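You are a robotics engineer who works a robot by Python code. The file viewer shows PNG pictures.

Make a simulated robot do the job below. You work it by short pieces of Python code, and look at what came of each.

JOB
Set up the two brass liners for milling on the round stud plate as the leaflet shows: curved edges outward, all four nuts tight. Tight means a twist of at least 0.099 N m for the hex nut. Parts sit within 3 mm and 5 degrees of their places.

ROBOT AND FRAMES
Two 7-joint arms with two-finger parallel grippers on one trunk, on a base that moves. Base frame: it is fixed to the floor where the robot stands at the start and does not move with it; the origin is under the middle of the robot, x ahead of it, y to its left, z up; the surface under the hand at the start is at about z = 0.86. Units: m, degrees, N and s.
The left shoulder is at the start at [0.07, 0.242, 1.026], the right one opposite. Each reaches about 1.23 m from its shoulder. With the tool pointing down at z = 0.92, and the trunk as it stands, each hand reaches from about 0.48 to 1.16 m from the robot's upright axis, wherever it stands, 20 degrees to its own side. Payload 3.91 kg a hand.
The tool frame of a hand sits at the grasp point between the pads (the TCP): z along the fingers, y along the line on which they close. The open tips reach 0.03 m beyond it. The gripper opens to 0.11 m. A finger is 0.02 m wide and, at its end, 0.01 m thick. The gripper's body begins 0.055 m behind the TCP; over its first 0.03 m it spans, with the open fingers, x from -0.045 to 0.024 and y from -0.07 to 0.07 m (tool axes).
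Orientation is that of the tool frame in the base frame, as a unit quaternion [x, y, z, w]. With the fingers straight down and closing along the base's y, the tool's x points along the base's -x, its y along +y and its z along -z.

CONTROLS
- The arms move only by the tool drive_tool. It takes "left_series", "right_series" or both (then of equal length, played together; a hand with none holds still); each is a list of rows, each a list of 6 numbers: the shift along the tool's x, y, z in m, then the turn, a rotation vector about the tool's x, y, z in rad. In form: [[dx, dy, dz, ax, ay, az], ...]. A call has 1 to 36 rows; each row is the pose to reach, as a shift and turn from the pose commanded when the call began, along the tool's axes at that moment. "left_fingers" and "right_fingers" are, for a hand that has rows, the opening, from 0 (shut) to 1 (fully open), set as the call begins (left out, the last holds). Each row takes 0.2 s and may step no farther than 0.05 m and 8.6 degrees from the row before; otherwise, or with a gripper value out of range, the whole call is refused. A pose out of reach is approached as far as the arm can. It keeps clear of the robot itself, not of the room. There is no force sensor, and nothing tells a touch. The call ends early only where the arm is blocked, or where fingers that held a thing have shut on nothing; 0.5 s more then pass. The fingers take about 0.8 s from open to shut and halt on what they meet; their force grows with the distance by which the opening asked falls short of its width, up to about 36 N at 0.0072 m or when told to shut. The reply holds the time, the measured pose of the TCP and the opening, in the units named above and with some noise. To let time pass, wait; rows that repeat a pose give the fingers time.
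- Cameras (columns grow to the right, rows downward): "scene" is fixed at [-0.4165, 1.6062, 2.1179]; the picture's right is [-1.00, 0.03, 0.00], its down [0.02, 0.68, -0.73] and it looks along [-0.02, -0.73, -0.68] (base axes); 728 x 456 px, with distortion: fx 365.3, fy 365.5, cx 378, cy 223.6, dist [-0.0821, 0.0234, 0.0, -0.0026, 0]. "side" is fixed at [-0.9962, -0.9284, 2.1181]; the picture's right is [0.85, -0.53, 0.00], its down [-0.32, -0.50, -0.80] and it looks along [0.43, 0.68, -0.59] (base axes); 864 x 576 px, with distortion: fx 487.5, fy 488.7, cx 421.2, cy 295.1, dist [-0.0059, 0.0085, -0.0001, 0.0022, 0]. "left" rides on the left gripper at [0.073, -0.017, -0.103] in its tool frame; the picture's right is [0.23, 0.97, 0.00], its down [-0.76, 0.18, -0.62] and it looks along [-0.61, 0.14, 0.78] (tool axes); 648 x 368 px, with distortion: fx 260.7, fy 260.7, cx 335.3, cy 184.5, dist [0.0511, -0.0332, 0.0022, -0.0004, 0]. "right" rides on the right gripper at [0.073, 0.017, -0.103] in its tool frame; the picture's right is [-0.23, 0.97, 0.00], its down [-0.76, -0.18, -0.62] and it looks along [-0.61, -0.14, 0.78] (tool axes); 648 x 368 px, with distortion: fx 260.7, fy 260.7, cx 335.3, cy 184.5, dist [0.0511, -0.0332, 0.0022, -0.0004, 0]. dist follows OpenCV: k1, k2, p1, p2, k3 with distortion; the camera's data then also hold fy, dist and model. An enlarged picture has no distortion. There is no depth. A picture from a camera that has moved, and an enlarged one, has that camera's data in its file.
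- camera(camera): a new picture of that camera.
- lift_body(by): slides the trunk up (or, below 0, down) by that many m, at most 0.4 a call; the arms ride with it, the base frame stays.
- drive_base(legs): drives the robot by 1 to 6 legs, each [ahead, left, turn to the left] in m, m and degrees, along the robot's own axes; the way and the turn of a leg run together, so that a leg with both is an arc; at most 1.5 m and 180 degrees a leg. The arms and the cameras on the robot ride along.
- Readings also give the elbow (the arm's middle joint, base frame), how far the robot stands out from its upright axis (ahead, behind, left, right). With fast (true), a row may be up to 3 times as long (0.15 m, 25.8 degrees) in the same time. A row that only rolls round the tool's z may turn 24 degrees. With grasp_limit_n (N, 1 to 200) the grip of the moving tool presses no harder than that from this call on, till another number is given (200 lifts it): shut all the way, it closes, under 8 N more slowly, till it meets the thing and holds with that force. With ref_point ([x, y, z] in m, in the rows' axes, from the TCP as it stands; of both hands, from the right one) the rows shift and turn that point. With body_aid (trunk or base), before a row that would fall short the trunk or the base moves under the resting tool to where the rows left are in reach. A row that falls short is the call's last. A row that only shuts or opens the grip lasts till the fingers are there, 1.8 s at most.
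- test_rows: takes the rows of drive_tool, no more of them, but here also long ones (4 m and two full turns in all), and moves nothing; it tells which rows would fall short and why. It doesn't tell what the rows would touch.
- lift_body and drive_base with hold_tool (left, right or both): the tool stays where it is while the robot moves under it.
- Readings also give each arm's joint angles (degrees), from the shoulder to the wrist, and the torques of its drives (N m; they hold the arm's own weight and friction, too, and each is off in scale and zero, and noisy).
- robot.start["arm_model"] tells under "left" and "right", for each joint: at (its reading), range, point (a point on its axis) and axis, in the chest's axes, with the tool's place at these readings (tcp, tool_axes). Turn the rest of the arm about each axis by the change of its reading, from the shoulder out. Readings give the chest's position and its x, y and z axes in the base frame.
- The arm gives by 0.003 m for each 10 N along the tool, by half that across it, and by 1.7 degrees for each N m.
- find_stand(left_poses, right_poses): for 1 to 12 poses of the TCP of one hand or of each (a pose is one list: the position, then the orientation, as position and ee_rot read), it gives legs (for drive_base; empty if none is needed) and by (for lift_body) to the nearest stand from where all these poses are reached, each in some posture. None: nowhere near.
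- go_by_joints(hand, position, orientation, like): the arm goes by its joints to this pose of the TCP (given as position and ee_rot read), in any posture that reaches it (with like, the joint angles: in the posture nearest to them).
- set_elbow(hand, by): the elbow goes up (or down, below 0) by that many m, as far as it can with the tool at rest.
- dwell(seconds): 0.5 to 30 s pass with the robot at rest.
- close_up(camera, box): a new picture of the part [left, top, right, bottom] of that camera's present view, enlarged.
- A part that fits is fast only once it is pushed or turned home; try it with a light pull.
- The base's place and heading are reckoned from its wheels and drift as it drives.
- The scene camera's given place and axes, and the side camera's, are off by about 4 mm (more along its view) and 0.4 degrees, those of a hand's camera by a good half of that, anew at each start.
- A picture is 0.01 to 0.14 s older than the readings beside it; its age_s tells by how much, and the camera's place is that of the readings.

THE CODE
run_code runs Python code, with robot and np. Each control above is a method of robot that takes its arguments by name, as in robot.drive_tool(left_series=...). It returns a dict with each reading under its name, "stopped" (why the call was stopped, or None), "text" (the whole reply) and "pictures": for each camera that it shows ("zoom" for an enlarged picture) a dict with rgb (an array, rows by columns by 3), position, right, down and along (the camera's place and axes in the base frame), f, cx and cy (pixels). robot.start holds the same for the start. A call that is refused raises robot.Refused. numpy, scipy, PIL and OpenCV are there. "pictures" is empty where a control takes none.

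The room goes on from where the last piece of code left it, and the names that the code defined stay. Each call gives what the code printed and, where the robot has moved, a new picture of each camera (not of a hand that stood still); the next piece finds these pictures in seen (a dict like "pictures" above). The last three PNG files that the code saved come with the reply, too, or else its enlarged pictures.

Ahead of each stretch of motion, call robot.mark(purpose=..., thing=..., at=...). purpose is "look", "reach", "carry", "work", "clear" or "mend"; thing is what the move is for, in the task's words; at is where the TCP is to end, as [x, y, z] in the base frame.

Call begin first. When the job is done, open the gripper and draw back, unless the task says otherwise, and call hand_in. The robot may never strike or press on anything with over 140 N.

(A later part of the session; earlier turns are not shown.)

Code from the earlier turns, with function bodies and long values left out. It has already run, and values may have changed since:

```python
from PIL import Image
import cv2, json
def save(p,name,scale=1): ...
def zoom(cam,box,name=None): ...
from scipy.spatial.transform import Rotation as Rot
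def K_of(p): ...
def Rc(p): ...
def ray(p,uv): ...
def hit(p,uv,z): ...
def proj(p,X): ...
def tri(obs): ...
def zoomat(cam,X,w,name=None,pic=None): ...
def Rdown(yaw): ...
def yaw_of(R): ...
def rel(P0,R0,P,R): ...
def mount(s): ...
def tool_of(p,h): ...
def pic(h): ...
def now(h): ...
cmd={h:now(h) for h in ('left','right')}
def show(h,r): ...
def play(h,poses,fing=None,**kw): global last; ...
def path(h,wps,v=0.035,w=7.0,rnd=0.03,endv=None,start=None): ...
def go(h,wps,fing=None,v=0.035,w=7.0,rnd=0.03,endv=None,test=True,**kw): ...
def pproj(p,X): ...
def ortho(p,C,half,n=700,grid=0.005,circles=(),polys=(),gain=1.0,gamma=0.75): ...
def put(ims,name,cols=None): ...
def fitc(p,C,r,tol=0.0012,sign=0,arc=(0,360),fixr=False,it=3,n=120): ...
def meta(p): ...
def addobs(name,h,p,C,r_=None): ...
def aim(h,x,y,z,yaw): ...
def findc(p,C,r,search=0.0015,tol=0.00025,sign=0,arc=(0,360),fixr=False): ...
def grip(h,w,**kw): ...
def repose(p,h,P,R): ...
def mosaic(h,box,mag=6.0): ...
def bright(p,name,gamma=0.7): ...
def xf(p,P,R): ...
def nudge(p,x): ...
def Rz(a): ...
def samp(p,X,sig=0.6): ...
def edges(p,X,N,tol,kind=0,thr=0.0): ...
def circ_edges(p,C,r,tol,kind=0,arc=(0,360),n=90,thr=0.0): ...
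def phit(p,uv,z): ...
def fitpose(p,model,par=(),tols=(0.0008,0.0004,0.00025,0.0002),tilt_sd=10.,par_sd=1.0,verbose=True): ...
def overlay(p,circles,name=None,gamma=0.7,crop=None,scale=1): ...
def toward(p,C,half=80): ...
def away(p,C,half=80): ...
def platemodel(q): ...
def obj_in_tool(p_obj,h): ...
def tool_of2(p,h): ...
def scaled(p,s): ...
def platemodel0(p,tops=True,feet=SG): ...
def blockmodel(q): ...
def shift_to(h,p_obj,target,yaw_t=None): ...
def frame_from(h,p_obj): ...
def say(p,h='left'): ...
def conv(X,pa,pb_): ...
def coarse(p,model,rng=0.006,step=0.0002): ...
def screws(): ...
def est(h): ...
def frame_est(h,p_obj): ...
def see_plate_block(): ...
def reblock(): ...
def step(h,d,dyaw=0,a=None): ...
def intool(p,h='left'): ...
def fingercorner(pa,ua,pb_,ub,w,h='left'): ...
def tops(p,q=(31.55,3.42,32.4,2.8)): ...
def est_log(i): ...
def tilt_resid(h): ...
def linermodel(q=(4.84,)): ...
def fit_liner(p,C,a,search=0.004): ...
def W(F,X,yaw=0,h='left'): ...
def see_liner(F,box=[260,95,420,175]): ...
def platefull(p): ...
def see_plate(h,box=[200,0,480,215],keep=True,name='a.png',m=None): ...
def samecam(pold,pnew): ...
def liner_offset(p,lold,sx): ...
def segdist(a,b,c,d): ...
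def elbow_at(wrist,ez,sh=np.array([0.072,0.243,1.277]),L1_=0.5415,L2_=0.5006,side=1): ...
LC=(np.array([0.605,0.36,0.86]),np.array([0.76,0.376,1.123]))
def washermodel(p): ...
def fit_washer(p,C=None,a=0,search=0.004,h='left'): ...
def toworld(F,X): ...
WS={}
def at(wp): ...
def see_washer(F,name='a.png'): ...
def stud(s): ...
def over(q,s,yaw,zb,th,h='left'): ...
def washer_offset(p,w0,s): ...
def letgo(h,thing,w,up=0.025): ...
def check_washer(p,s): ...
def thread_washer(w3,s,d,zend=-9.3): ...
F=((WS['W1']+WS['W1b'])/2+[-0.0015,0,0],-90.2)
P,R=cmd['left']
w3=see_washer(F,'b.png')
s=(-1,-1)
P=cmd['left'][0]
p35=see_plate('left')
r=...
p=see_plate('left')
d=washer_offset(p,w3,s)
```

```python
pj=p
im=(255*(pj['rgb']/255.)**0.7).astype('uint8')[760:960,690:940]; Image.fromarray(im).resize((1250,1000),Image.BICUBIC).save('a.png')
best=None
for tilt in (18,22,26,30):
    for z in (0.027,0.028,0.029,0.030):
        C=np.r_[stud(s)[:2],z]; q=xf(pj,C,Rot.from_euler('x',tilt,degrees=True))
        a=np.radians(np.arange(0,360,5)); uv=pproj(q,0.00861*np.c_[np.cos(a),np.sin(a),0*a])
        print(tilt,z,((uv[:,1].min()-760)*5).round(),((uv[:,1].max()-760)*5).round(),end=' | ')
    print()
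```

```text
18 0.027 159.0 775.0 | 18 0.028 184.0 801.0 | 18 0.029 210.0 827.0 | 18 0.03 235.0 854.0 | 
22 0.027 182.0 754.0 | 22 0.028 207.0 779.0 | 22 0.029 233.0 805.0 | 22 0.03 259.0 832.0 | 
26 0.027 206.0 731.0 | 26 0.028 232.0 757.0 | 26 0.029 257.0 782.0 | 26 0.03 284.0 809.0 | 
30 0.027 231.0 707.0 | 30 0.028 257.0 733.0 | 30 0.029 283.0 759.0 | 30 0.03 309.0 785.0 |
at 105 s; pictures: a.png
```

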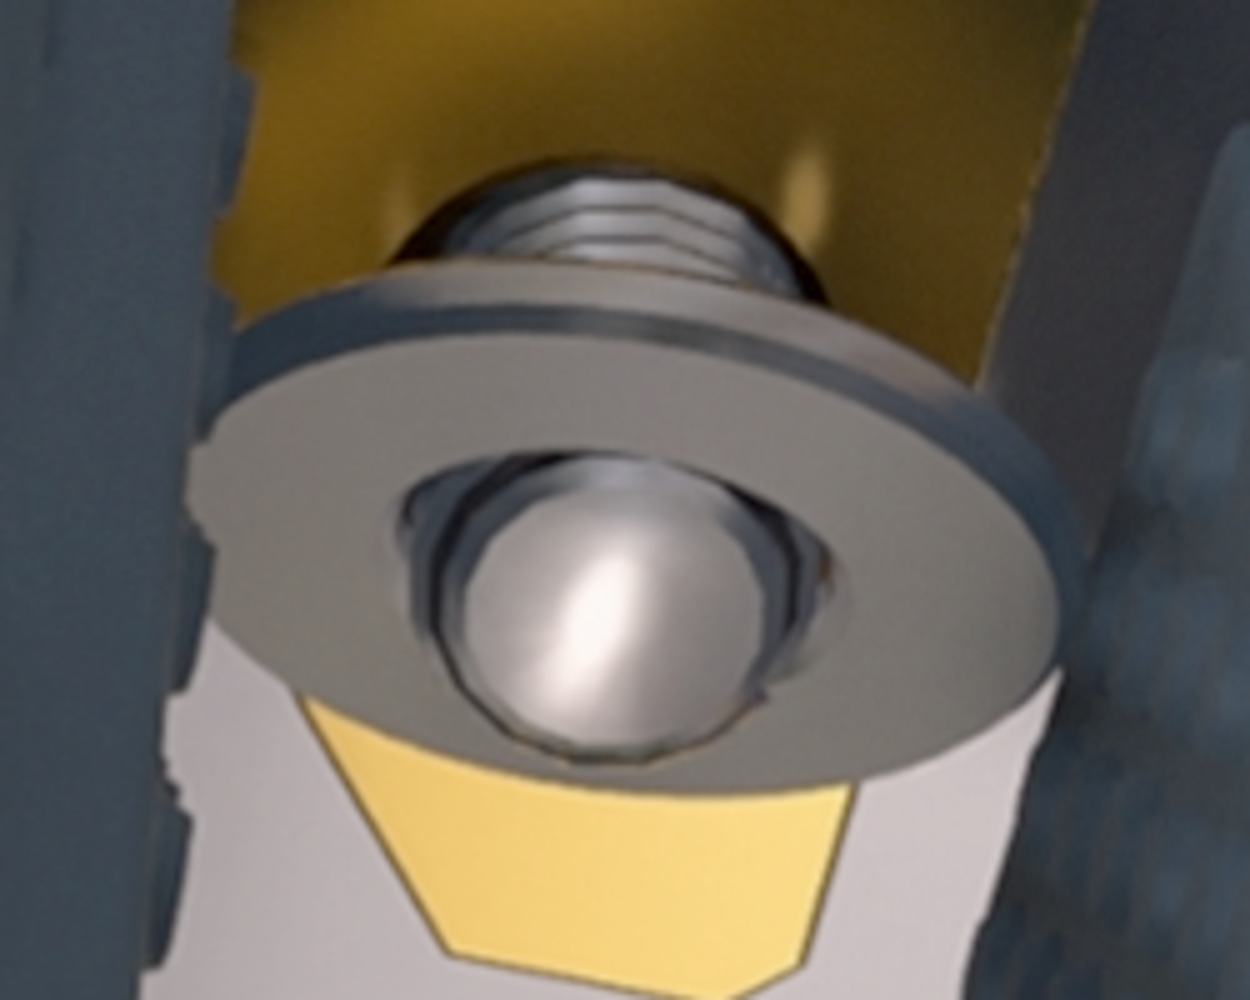

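```python
robot.mark(purpose='mend',thing='third washer',at=at(over(w3,s,-90,-9.5,2)))
r=go('left',[step('left',[0,0.3,1.8]),step('left',[0,1.6,2.2])],v=0.001,rnd=0.0005)
p=see_plate('left',name=None)
def crop(p,X,half=110,name='a.png',k=4):
    u,v=pproj(p,np.array(X,float)).astype(int); im=(255*(p['rgb']/255.)**0.7).astype('uint8')[max(0,v-half):v+half,max(0,u-int(half*1.25)):u+int(half*1.25)]
    im=cv2.resize(im,None,fx=k,fy=k,interpolation=cv2.INTER_CUBIC)
    if name: Image.fromarray(im).save(name)
    return im
_=crop(p,stud(s)-[0,0,0.003])
```

```text
left t 105.5 P [0.4747 0.3524 0.9388] yaw -84.58 err mm [-0.52 -0.74  2.36] rot [-0.13  0.09 -0.04] w 0.0172 stopped None
   q [94.7, 77.5, -116.9, 139.0, 73.1, -74.5, -21.0] tau [20.1, -2.83, 15.04, 4.15, -0.8, -0.36, -0.49] elbow [0.2192, 0.7642, 1.2756]
fit [ 0.156  -0.2171 -0.2259  0.079   0.0373 -0.0798] inl [71, 129, 34, 3, 0, 27, 39, 39, 23, 38, 39, 38, 30, 32]
tool [-16.83 -21.84  58.45] yaw -90.04 tilt(own) [-0.17 -0.06]
at 106 s; pictures: scene, side, a.png
```

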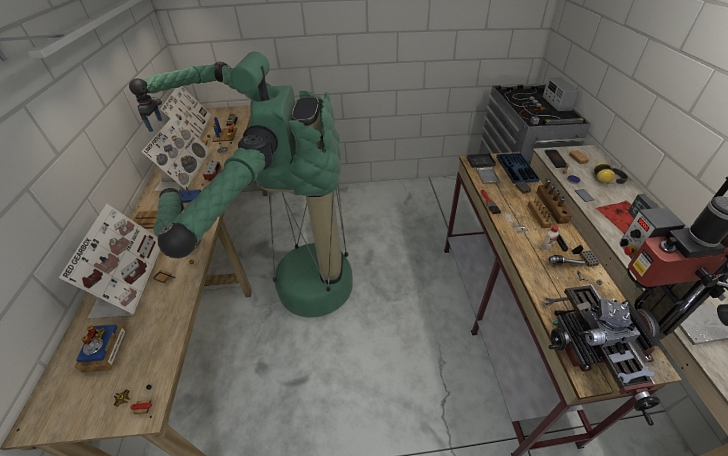

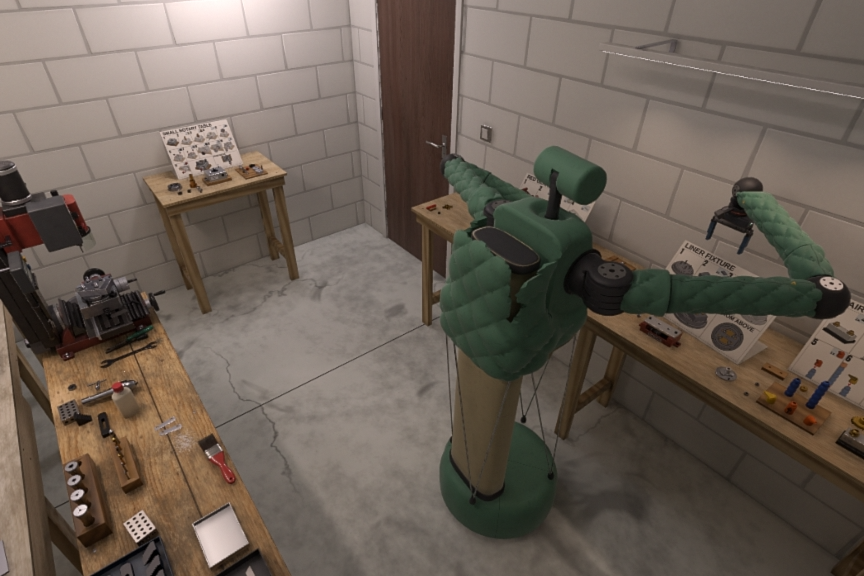

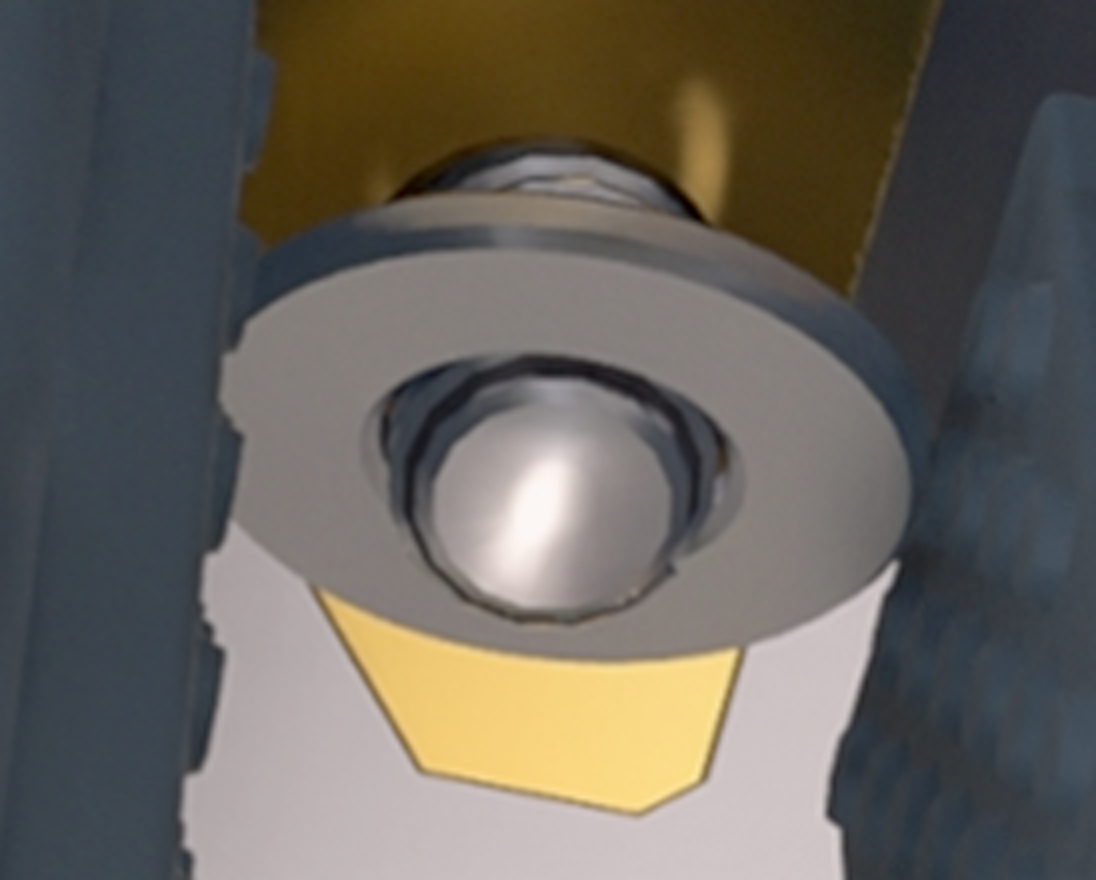

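```python
r=go('left',[step('left',[0,1.2,1.4])],v=0.001)
p=see_plate('left',name=None); _=crop(p,stud(s)-[0,0,0.003])
```

```text
left t 106.0 P [0.4746 0.3526 0.9389] yaw -84.57 err mm [-0.45 -1.74  1.05] rot [-0.19  0.07 -0.03] w 0.0172 stopped None
   q [94.7, 77.6, -116.9, 139.0, 73.1, -74.5, -21.0] tau [19.74, -2.36, 15.5, 3.97, -0.88, -0.71, -0.45] elbow [0.2209, 0.7626, 1.275]
fit [ 0.1417 -0.2387 -0.2363  0.0347  0.0293 -0.0777] inl [67, 133, 35, 4, 0, 28, 37, 39, 24, 37, 39, 37, 21, 33]
tool [-16.86 -21.62  58.55] yaw -90.03 tilt(own) [-0.16 -0.13]
at 106 s; pictures: scene, side, a.png
```

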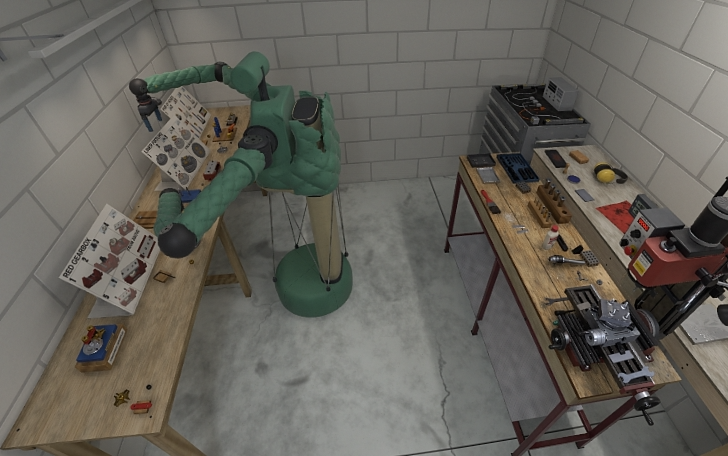

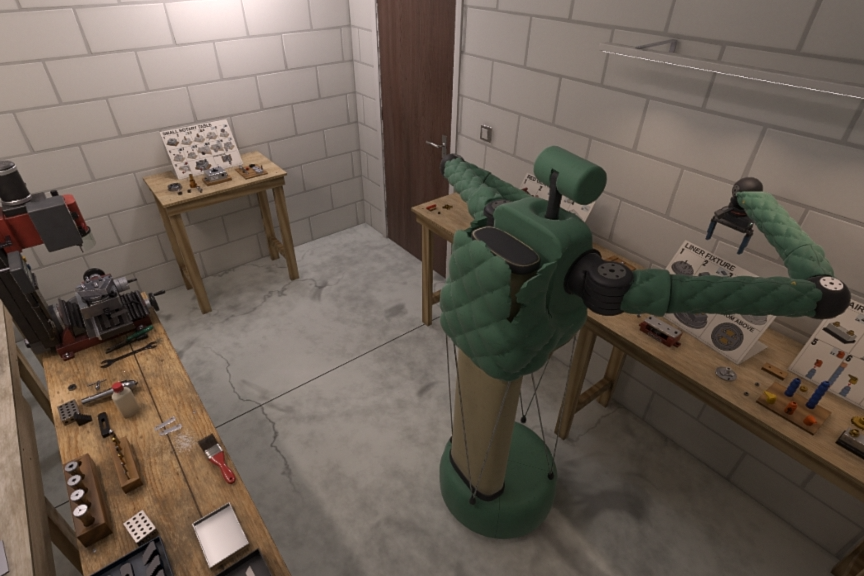

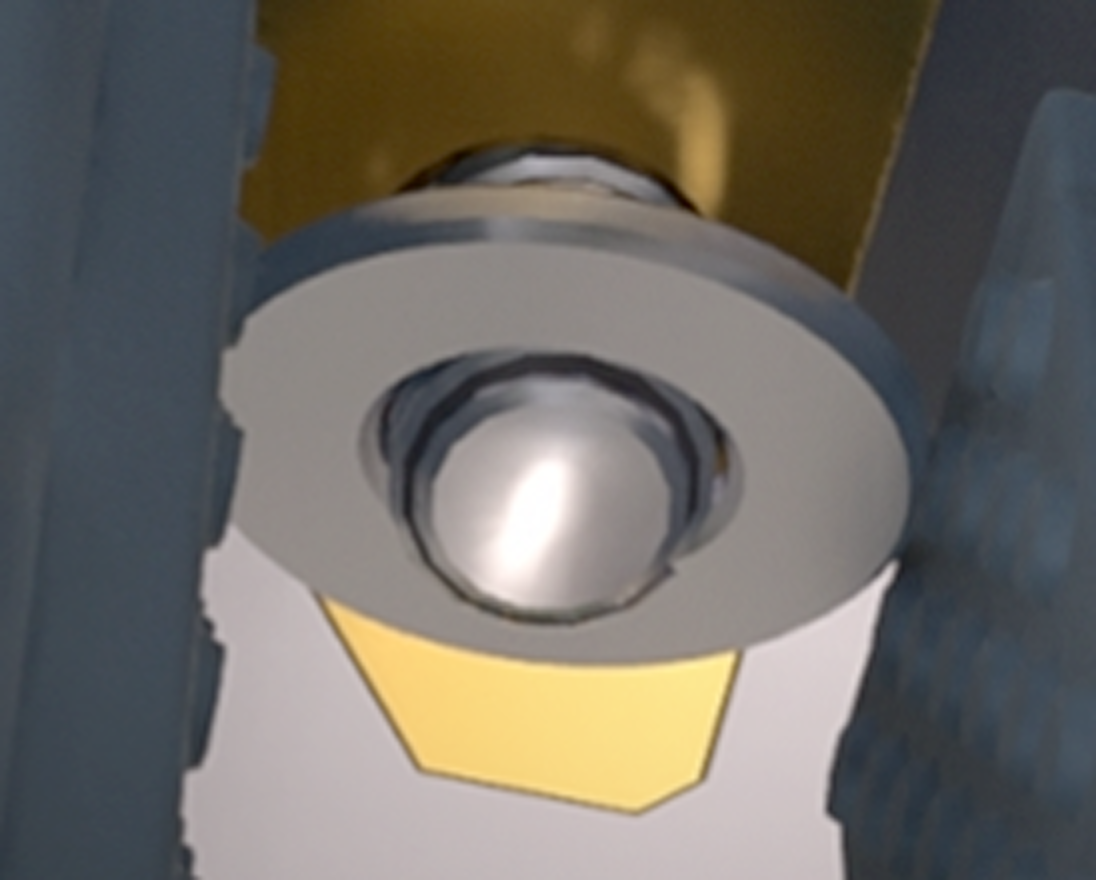

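```python
r=go('left',[step('left',[0,0.4,-2.6])],v=0.001)
p=see_plate('left',name=None); _=crop(p,stud(s)-[0,0,0.003])
```

```text
left t 106.9 P [0.4736 0.3508 0.9374] yaw -84.61 err mm [-1.46 -3.91  2.16] rot [-0.33  0.23 -0.08] w 0.0172 stopped None
   q [94.6, 77.6, -116.9, 138.8, 73.1, -74.4, -21.2] tau [19.42, -3.58, 14.53, 3.9, -1.06, -0.25, -0.47] elbow [0.2213, 0.7629, 1.274]
fit [-0.1212  0.123   0.3974  0.1072 -0.0128 -0.0472] inl [73, 138, 39, 6, 0, 25, 37, 38, 24, 38, 39, 37, 21, 33]
tool [-16.64 -20.88  57.9 ] yaw -90.02 tilt(own) [-0.2  -0.12]
at 107 s; pictures: scene, side, a.png
```

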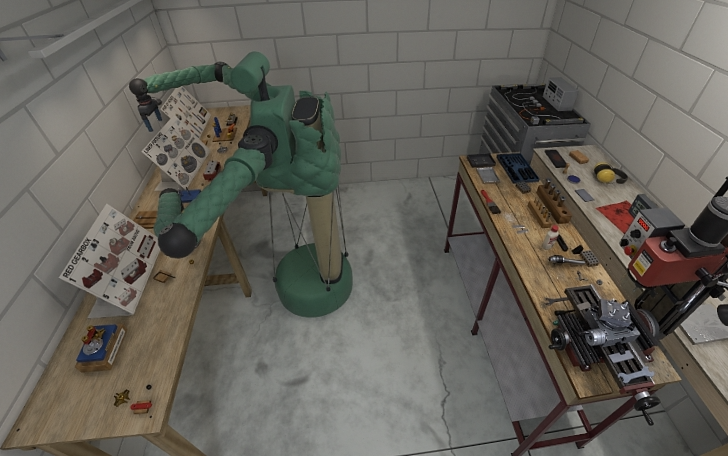

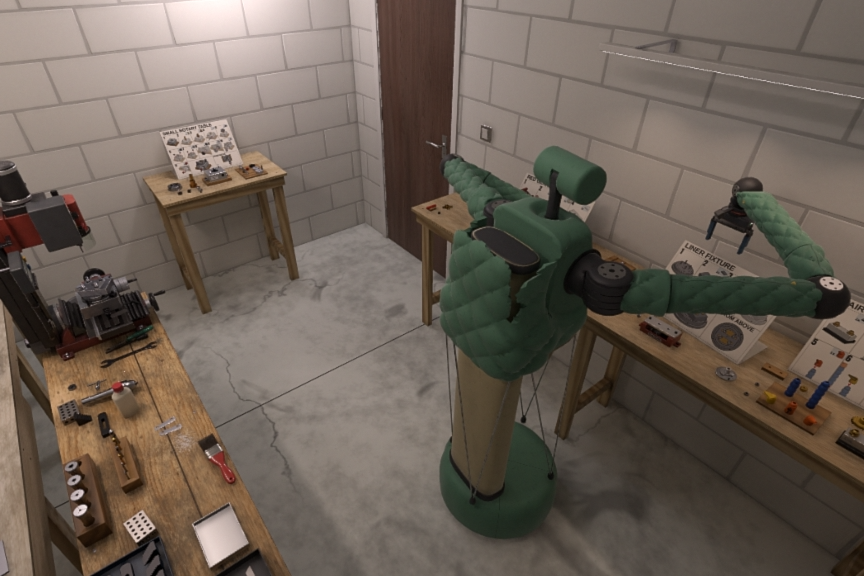

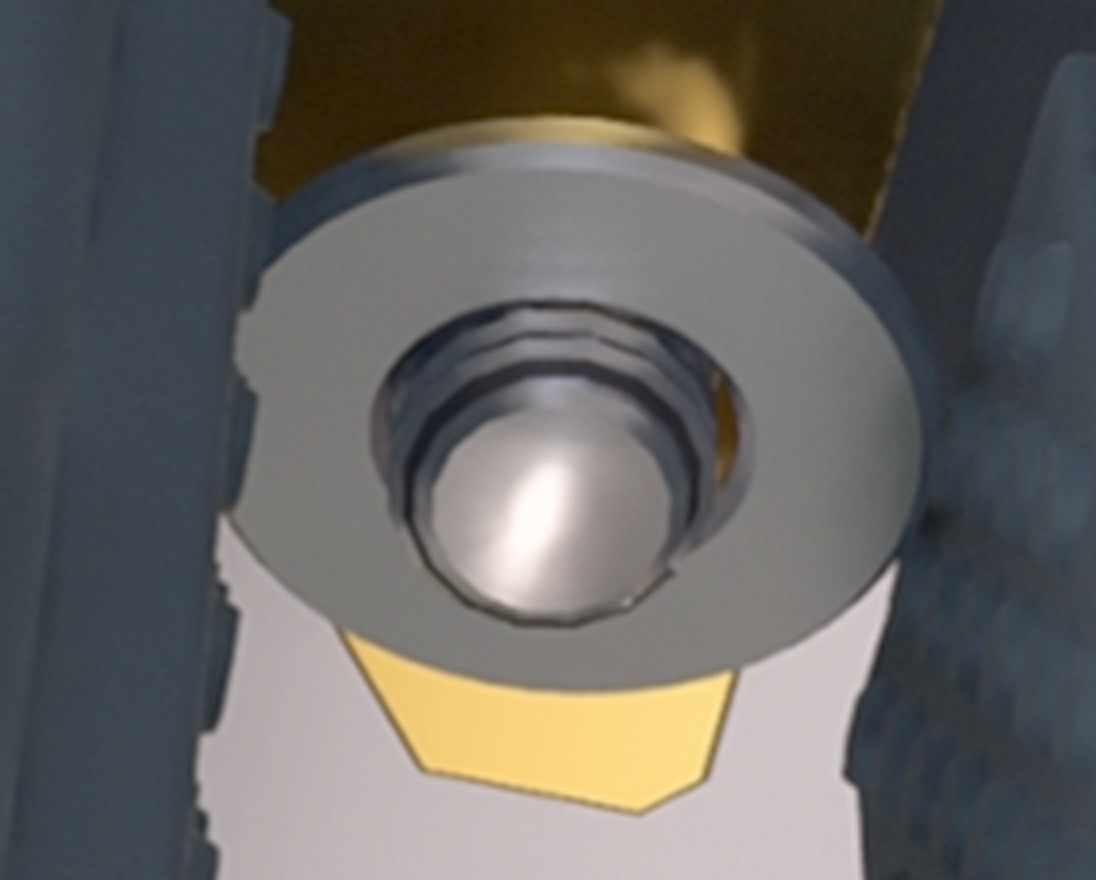

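```python
r=go('left',[step('left',[0,-0.6,-0.8]),step('left',[0,-2.2,-1.6])],v=0.001,rnd=0.0005)
p=see_plate('left',name=None); _=crop(p,stud(s)-[0,0,0.003])
```

```text
left t 107.7 P [0.4737 0.3534 0.9347] yaw -84.66 err mm [-1.51  0.89  1.03] rot [ 0.08  0.05 -0.13] w 0.0174 stopped None
   q [95.7, 77.2, -118.5, 138.9, 72.5, -74.1, -20.6] tau [18.98, -5.37, 14.93, 5.63, -0.31, 0.35, -0.38] elbow [0.2211, 0.7647, 1.2787]
fit [-0.1134  0.1408  0.4198  0.0268  0.0652  0.0514] inl [67, 131, 36, 11, 0, 26, 36, 38, 20, 35, 40, 38, 21, 35]
tool [-17.3  -21.08  54.86] yaw -90.03 tilt(own) [-0.08  0.15]
at 108 s; pictures: scene, left, side, a.png
```

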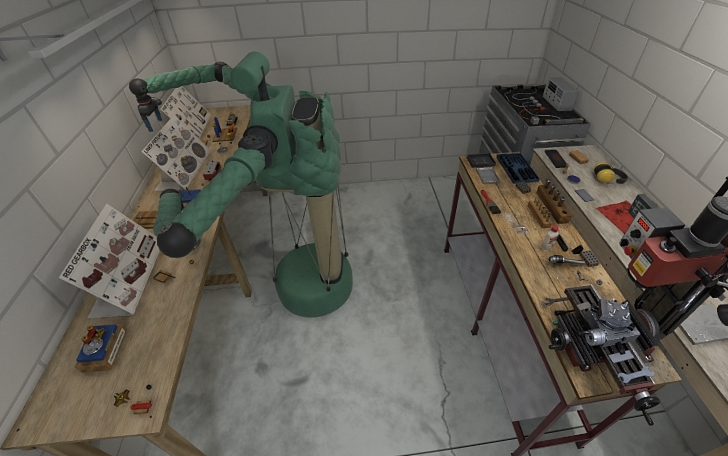

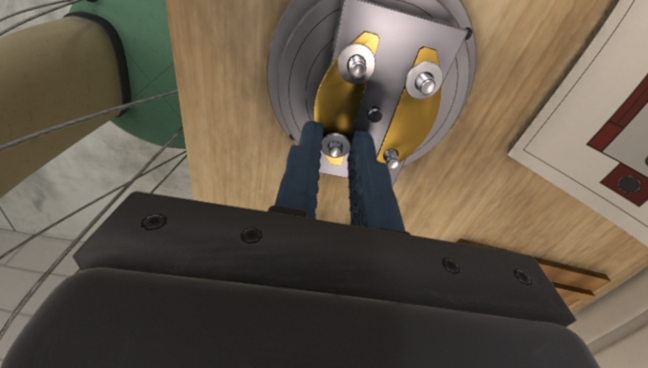

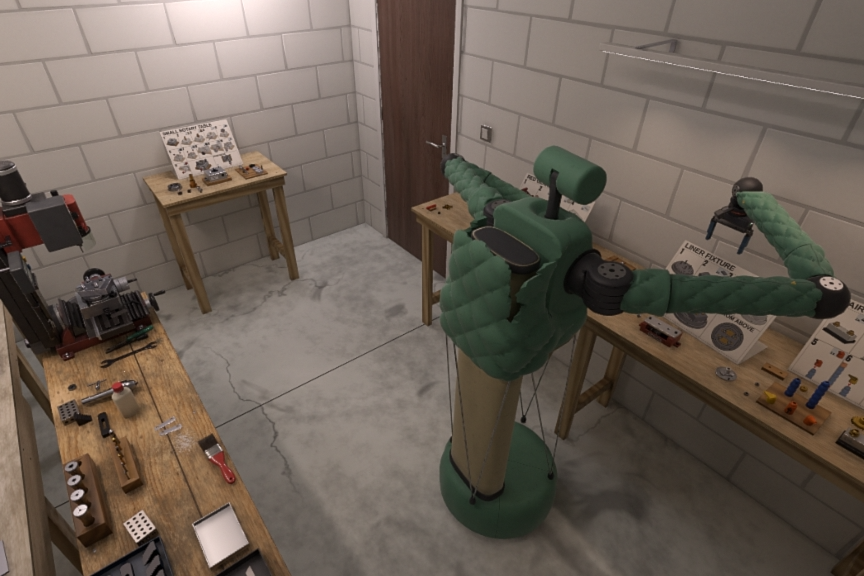

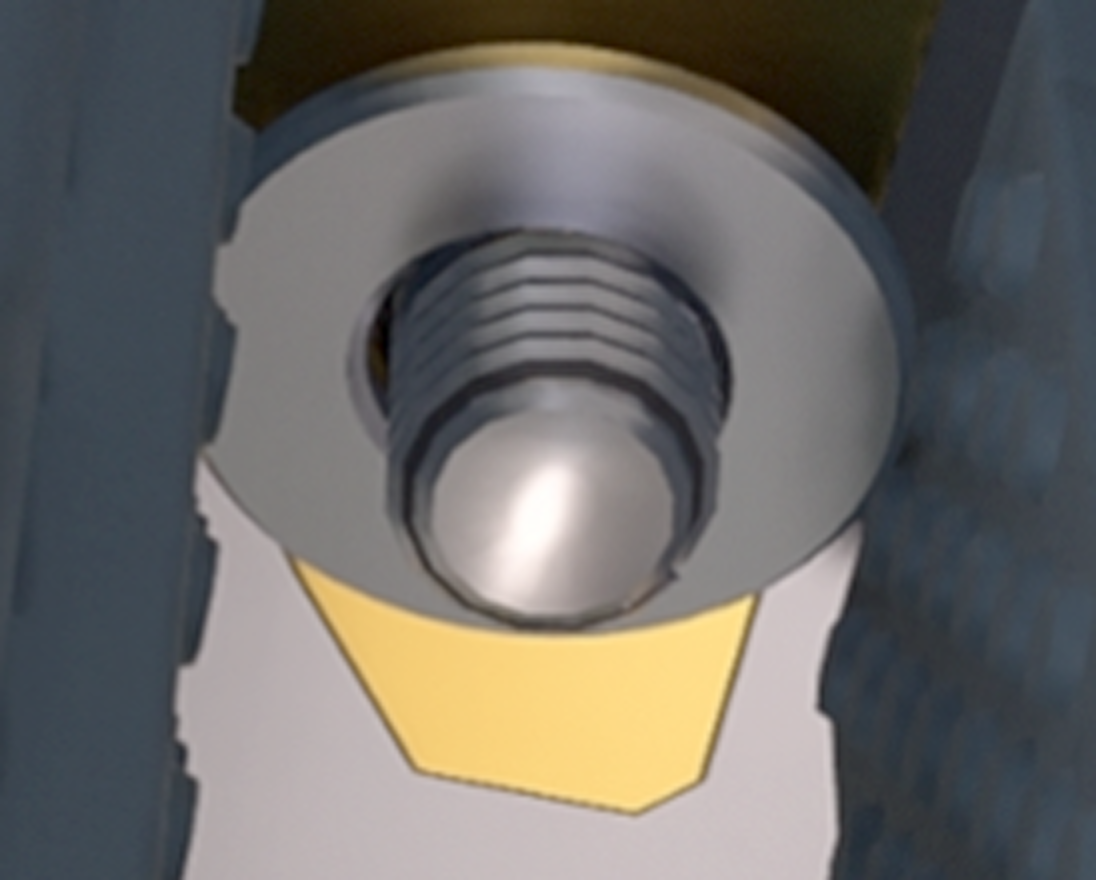

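```python
r=letgo('left','third washer',0.026)
p36=see_plate('left',name='b.png')
q=fit_washer(p36,np.r_[stud(s)[:2],0.024],0,0.001); cw=conv([0,0,0],q,p36)*1e3; print(cw)
assert abs(cw[2]-24.3)<0.8
F=(WS['W2']+[-0.001,0,0],-90.2)
robot.mark(purpose='reach',thing='fourth washer',at=at(W(F,[0,0,30.3])))
r=go('left',[(0.50,0.337,0.972,-85.5),(0.74,0.205,0.968,-89.5),W(F,[0,0,62]),W(F,[0,0,41])],rnd=0.025,endv=0.003)
w1=see_washer(F)
print('forearm axis to leaflet',segdist(est('left')[0]+[0,0,0.18],np.array(r['left_elbow']),*LC))
```

```text
left t 109.0 P [0.4723 0.3537 0.958 ] yaw -84.58 err mm [-2.93  1.12 -0.64] rot [-0.04  0.06 -0.05] w 0.0264 stopped None
   q [97.2, 78.3, -116.6, 139.9, 75.3, -76.3, -21.4] tau [18.51, -7.02, 15.21, 5.39, -0.4, 0.5, -0.38] elbow [0.2141, 0.7649, 1.2794]
fit [ 0.0976  0.1896  0.4928  0.1097  0.0796 -0.0113] inl [71, 140, 37, 1, 0, 15, 40, 37, 24, 38, 39, 33, 19, 29]
tool [-18.2  -20.47  79.53] yaw -90.05 tilt(own) [-0.11  0.09]
fit [ 0.0909 -0.106  -0.1851 -0.0007 -0.0001 -0.0001] inl [120, 65, 4, 39]
tool [-1.11  1.46 55.34] yaw -90.05 tilt(own) [-0.11  0.09]
[-17.0909 -21.924   24.1851]
left t 112.9 P [0.7976 0.1922 0.9208] yaw -90.05 err mm [-2.78  0.71  2.99] rot [-0.02 -0.1   0.15] w 0.0264 stopped None
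   q [92.9, 40.9, -110.9, 98.7, 88.6, -70.5, -32.1] tau [45.18, -2.96, 19.76, 1.57, -0.52, 0.47, -0.36] elbow [0.5007, 0.5708, 1.2837]
fit [-0.5216 -0.0674  0.4604 -0.0003  0.0006  0.0001] inl [112, 90, 28, 40]
tool [-1.4  -5.41 42.42] yaw 0.26 tilt(own) [ 0.13 -0.01]
forearm axis to leaflet 0.09194382060048828
at 113 s; pictures: scene, left, side, b.png, a.png
```

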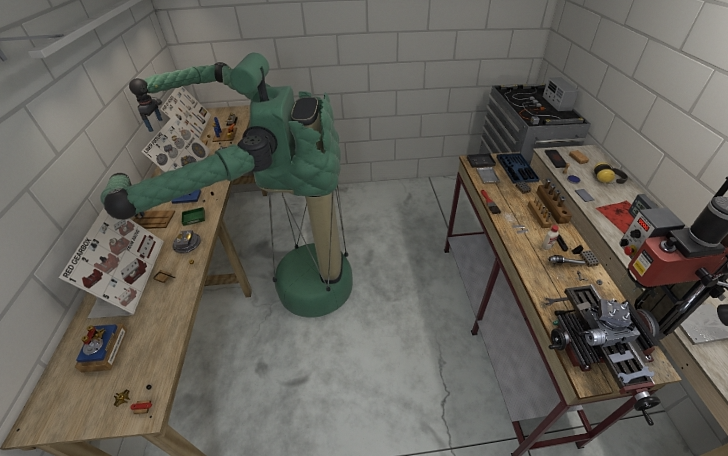

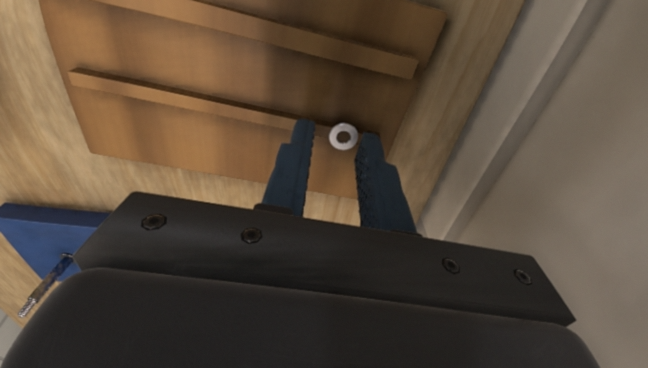

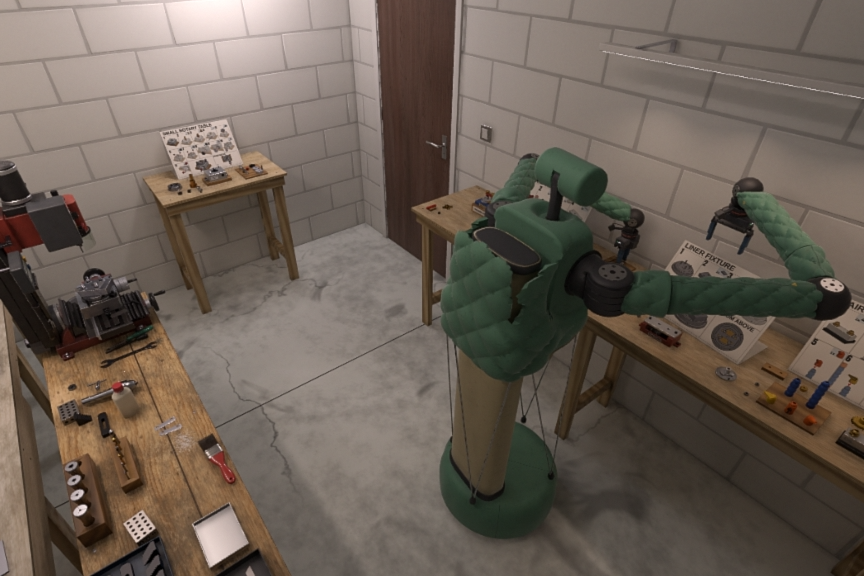

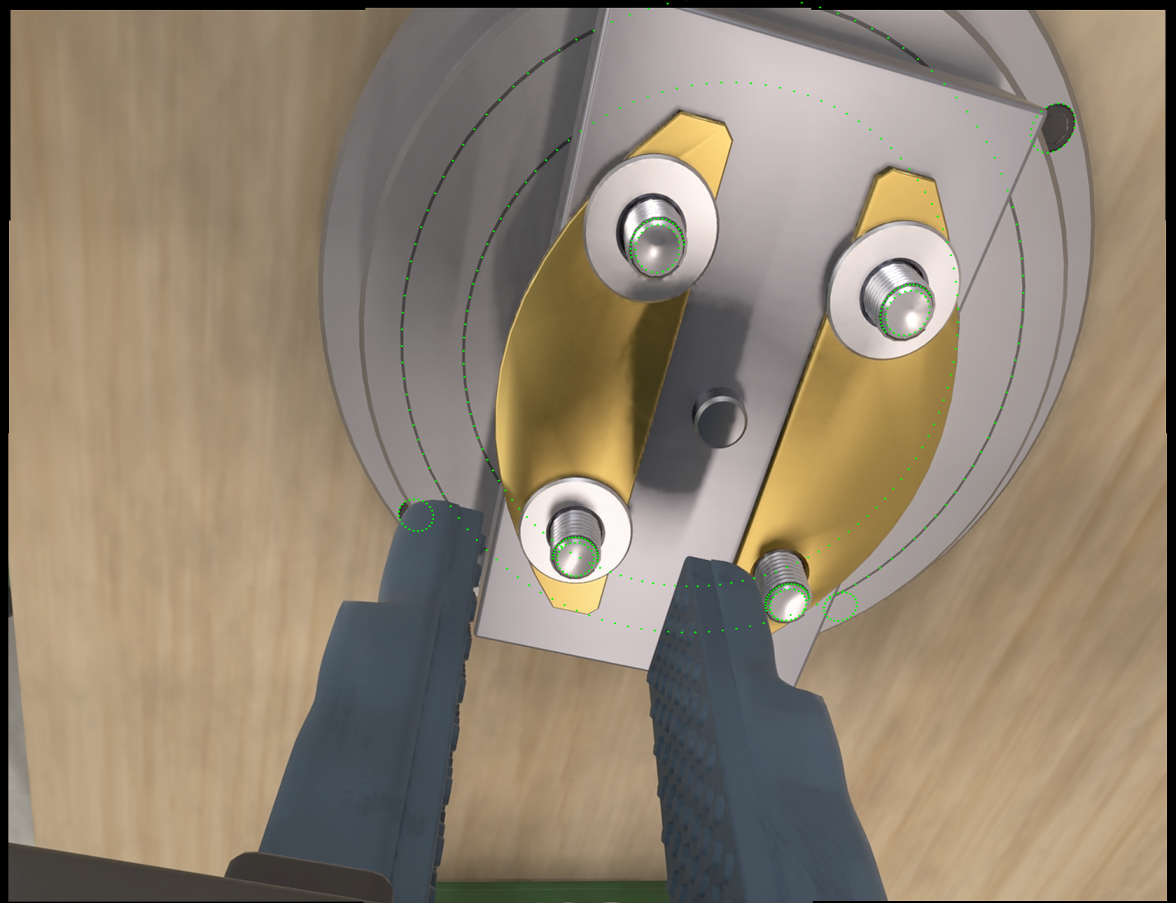

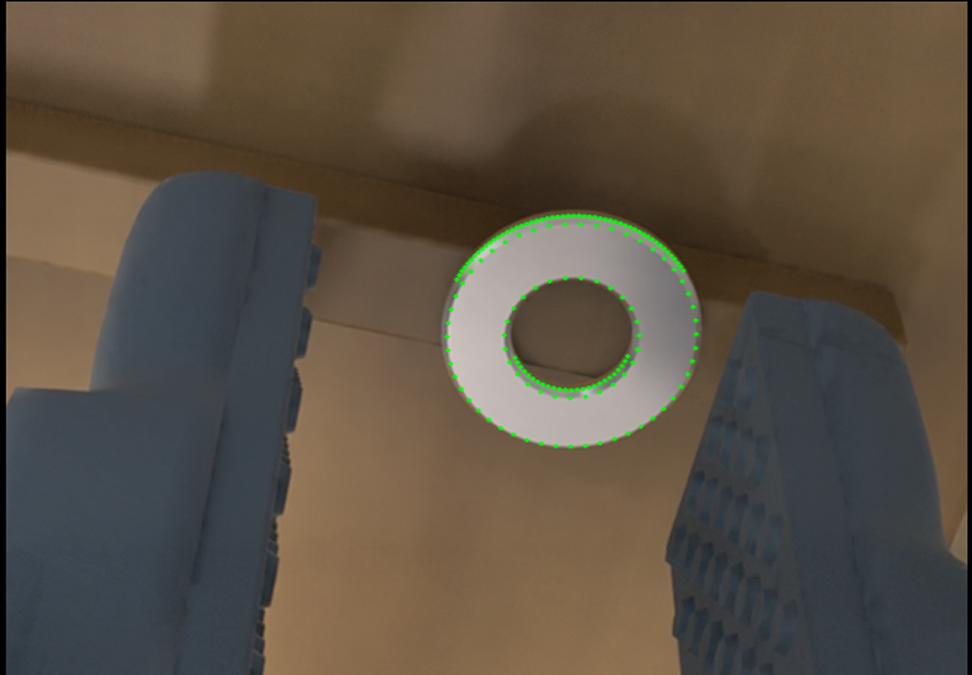

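```python
F=frame_est('left',w1)
a1=shift_to('left',w1,[0,-0.0003,0.038]); a2=shift_to('left',w1,[0,-0.0003,0.0302])
r=go('left',[a1,a2],v=0.004,rnd=0.002,endv=0.0015)
w2=see_washer(F); z=tool_of2(w2,'left')[0][2]*1e3
assert z<30.75,z
r=grip('left',0.0,grasp_limit_n=14)
w3=see_washer(F,'b.png')
assert 0.0165<r['left_width']<0.0185 and tool_of2(w3,'left')[0][2]<0.0308
s=(1,-1)
robot.mark(purpose='carry',thing='fourth washer',at=at(over(w3,s,-90,-9.5,2)))
P=cmd['left'][0]
r=go('left',[(P[0]-0.002,P[1],0.955,-90.2),(0.65,0.255,0.975,-87.5),over(w3,s,-90,28,2),over(w3,s,-90,4.5,2)],rnd=0.025,endv=0.002)
p37=see_plate('left'); d=washer_offset(p37,w3,s)
```

```text
left t 114.1 P [0.8036 0.1918 0.9086] yaw -89.97 err mm [-1.91  1.79  3.07] rot [-0.07 -0.08  0.23] w 0.0264 stopped None
   q [92.3, 40.1, -111.5, 97.2, 88.6, -69.4, -32.7] tau [44.85, -2.51, 19.28, 1.83, -0.53, 0.46, -0.39] elbow [0.505, 0.5636, 1.2811]
fit [-0.6502 -0.1178  0.5715 -0.0003  0.0007  0.0002] inl [117, 90, 29, 37]
tool [-0.84  1.56 30.52] yaw 0.29 tilt(own) [ 0.12 -0.03]
left t 115.3 P [0.8045 0.1919 0.9077] yaw -90.31 err mm [-1.    1.92  2.11] rot [ 0.01  0.12 -0.11] w 0.0168 stopped None
   q [92.2, 40.0, -111.5, 97.0, 88.7, -69.6, -33.2] tau [44.69, -4.2, 18.65, 2.01, -0.38, 0.55, -0.45] elbow [0.5081, 0.5637, 1.2797]
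fit [-0.5639 -0.3006  1.1303  0.0009  0.0008 -0.0001] inl [102, 90, 28, 34]
tool [-0.77  0.08 30.55] yaw -0.04 tilt(own) [-0.06  0.09]
left t 119.3 P [0.5104 0.3539 0.9497] yaw -84.87 err mm [ 1.4  -0.92  2.48] rot [-0.13  0.25 -0.33] w 0.0172 stopped None
   q [97.7, 75.2, -117.1, 135.4, 76.9, -74.7, -23.2] tau [22.21, -6.6, 15.64, 4.79, -0.41, 0.42, -0.46] elbow [0.2412, 0.7562, 1.284]
fit [-0.0751  0.0441  0.45    0.0647  0.0434 -0.0446] inl [80, 122, 55, 1, 0, 12, 37, 34, 4, 11, 27, 39, 17, 30]
tool [ 18.6  -22.71  70.93] yaw -90.23 tilt(own) [-0.26 -0.07]
offset [ 1.4073 -1.2389  6.3181] slip in hand [-0.2805 -0.0261] tilt [ 0.0943 -0.0591]
at 119 s; pictures: scene, left, side, b.png, a.png
```

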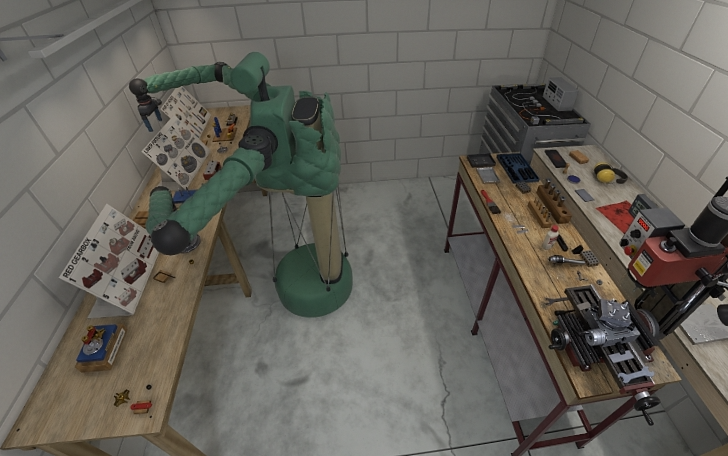

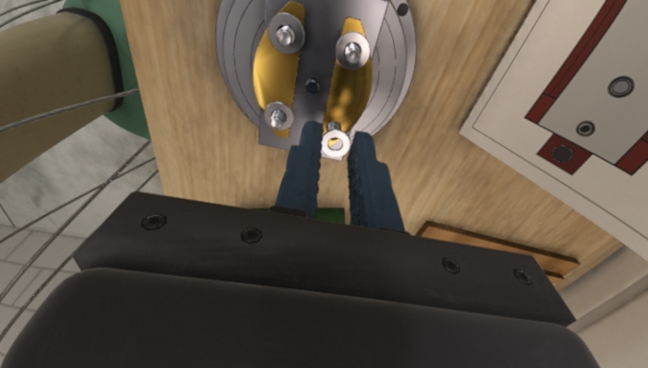

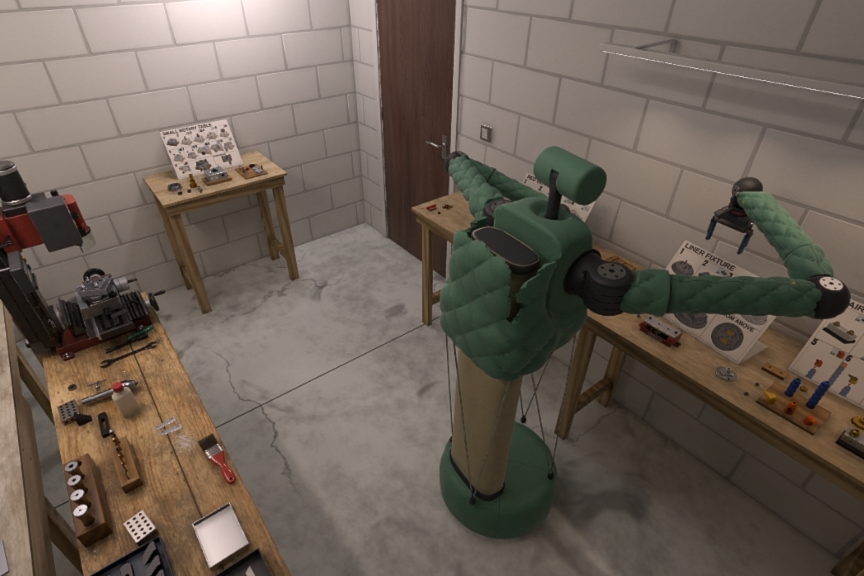

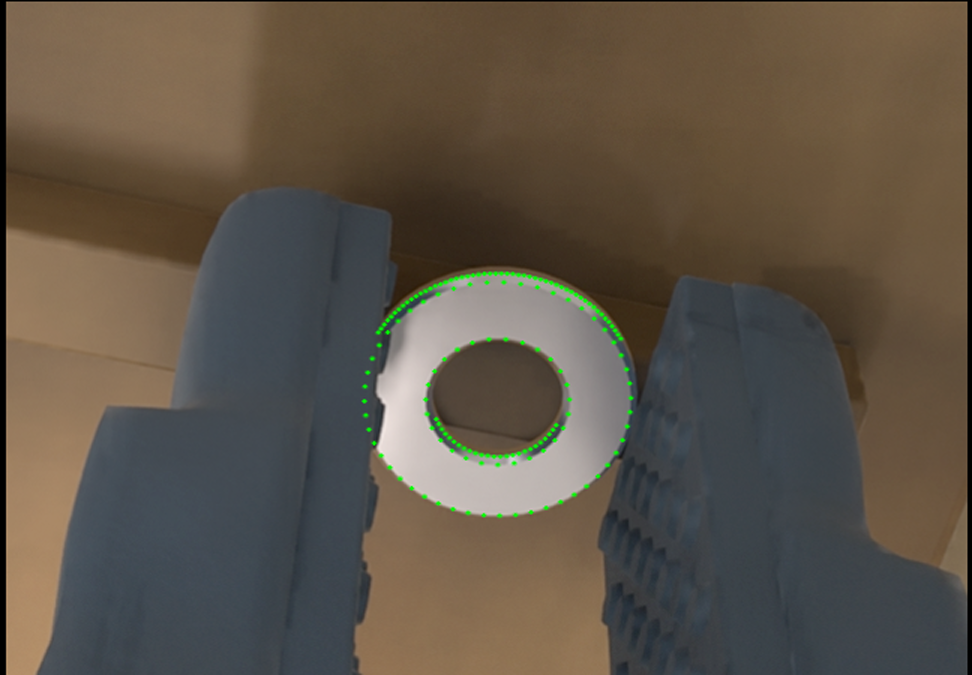

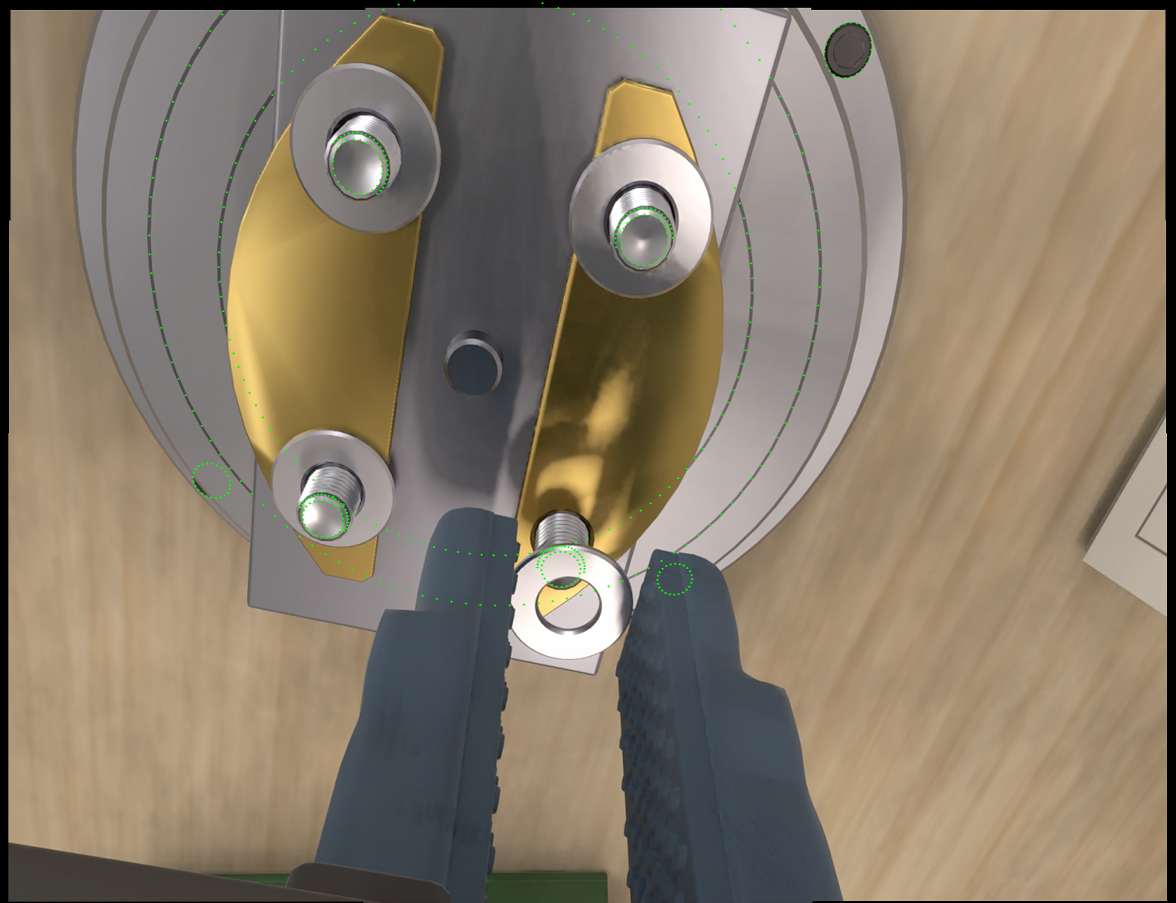

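```python
w3=nudge(w3,np.array([0.25,0,0,0,0,0.]))
d=washer_offset(p37,w3,s)
r=go('left',[step('left',[-d[0]*0.85,-d[1]*0.8,-3]),step('left',[-d[0]*0.85,-d[1]*0.8,-d[2]+0.3])],v=0.0025,rnd=0.001,endv=0.0015)
p=see_plate('left'); d=washer_offset(p,w3,s)
r=go('left',[step('left',[-d[0]*0.8,-d[1]*0.8,-d[2]-1.7])],v=0.0012)
p=see_plate('left'); d=washer_offset(p,w3,s)
```

```text
offset [ 1.4081 -0.9889  6.3174] slip in hand [-0.0306 -0.026 ] tilt [ 0.0954 -0.0562]
left t 120.8 P [0.5078 0.3542 0.9446] yaw -84.80 err mm [ 0.09 -1.33  3.47] rot [-0.27  0.28 -0.27] w 0.0172 stopped None
   q [97.0, 75.3, -117.3, 135.5, 76.1, -74.3, -23.1] tau [22.02, -5.47, 15.91, 5.78, -0.38, 0.42, -0.36] elbow [0.2403, 0.7564, 1.2791]
fit [-0.0326 -0.2029 -0.6751  0.1349  0.0325 -0.0865] inl [81, 121, 53, 1, 0, 10, 38, 37, 16, 38, 22, 39, 16, 30]
tool [ 16.07 -21.89  64.47] yaw -90.24 tilt(own) [-0.27 -0.07]
offset [-1.1361 -0.1716 -0.1442] slip in hand [-0.0279 -0.0298] tilt [ 0.0886 -0.014 ]
left t 121.4 P [0.508  0.3552 0.9429] yaw -84.86 err mm [-0.64 -0.53  3.35] rot [-0.25  0.15 -0.32] w 0.0172 stopped None
   q [96.9, 75.3, -117.4, 135.4, 75.9, -74.2, -23.1] tau [21.28, -6.37, 15.54, 5.44, -0.33, 0.45, -0.38] elbow [0.2403, 0.7564, 1.2791]
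fit [-0.0097  0.1079  0.4204  0.1518  0.0617 -0.0564] inl [92, 120, 53, 0, 0, 11, 39, 38, 25, 34, 24, 40, 15, 28]
tool [ 16.4  -21.33  62.86] yaw -90.24 tilt(own) [-0.23 -0.04]
offset [-0.7787  0.4037 -1.7526] slip in hand [0.1618 0.0229] tilt [-0.3907  2.3949]
at 121 s; pictures: scene, left, side, a.png
```

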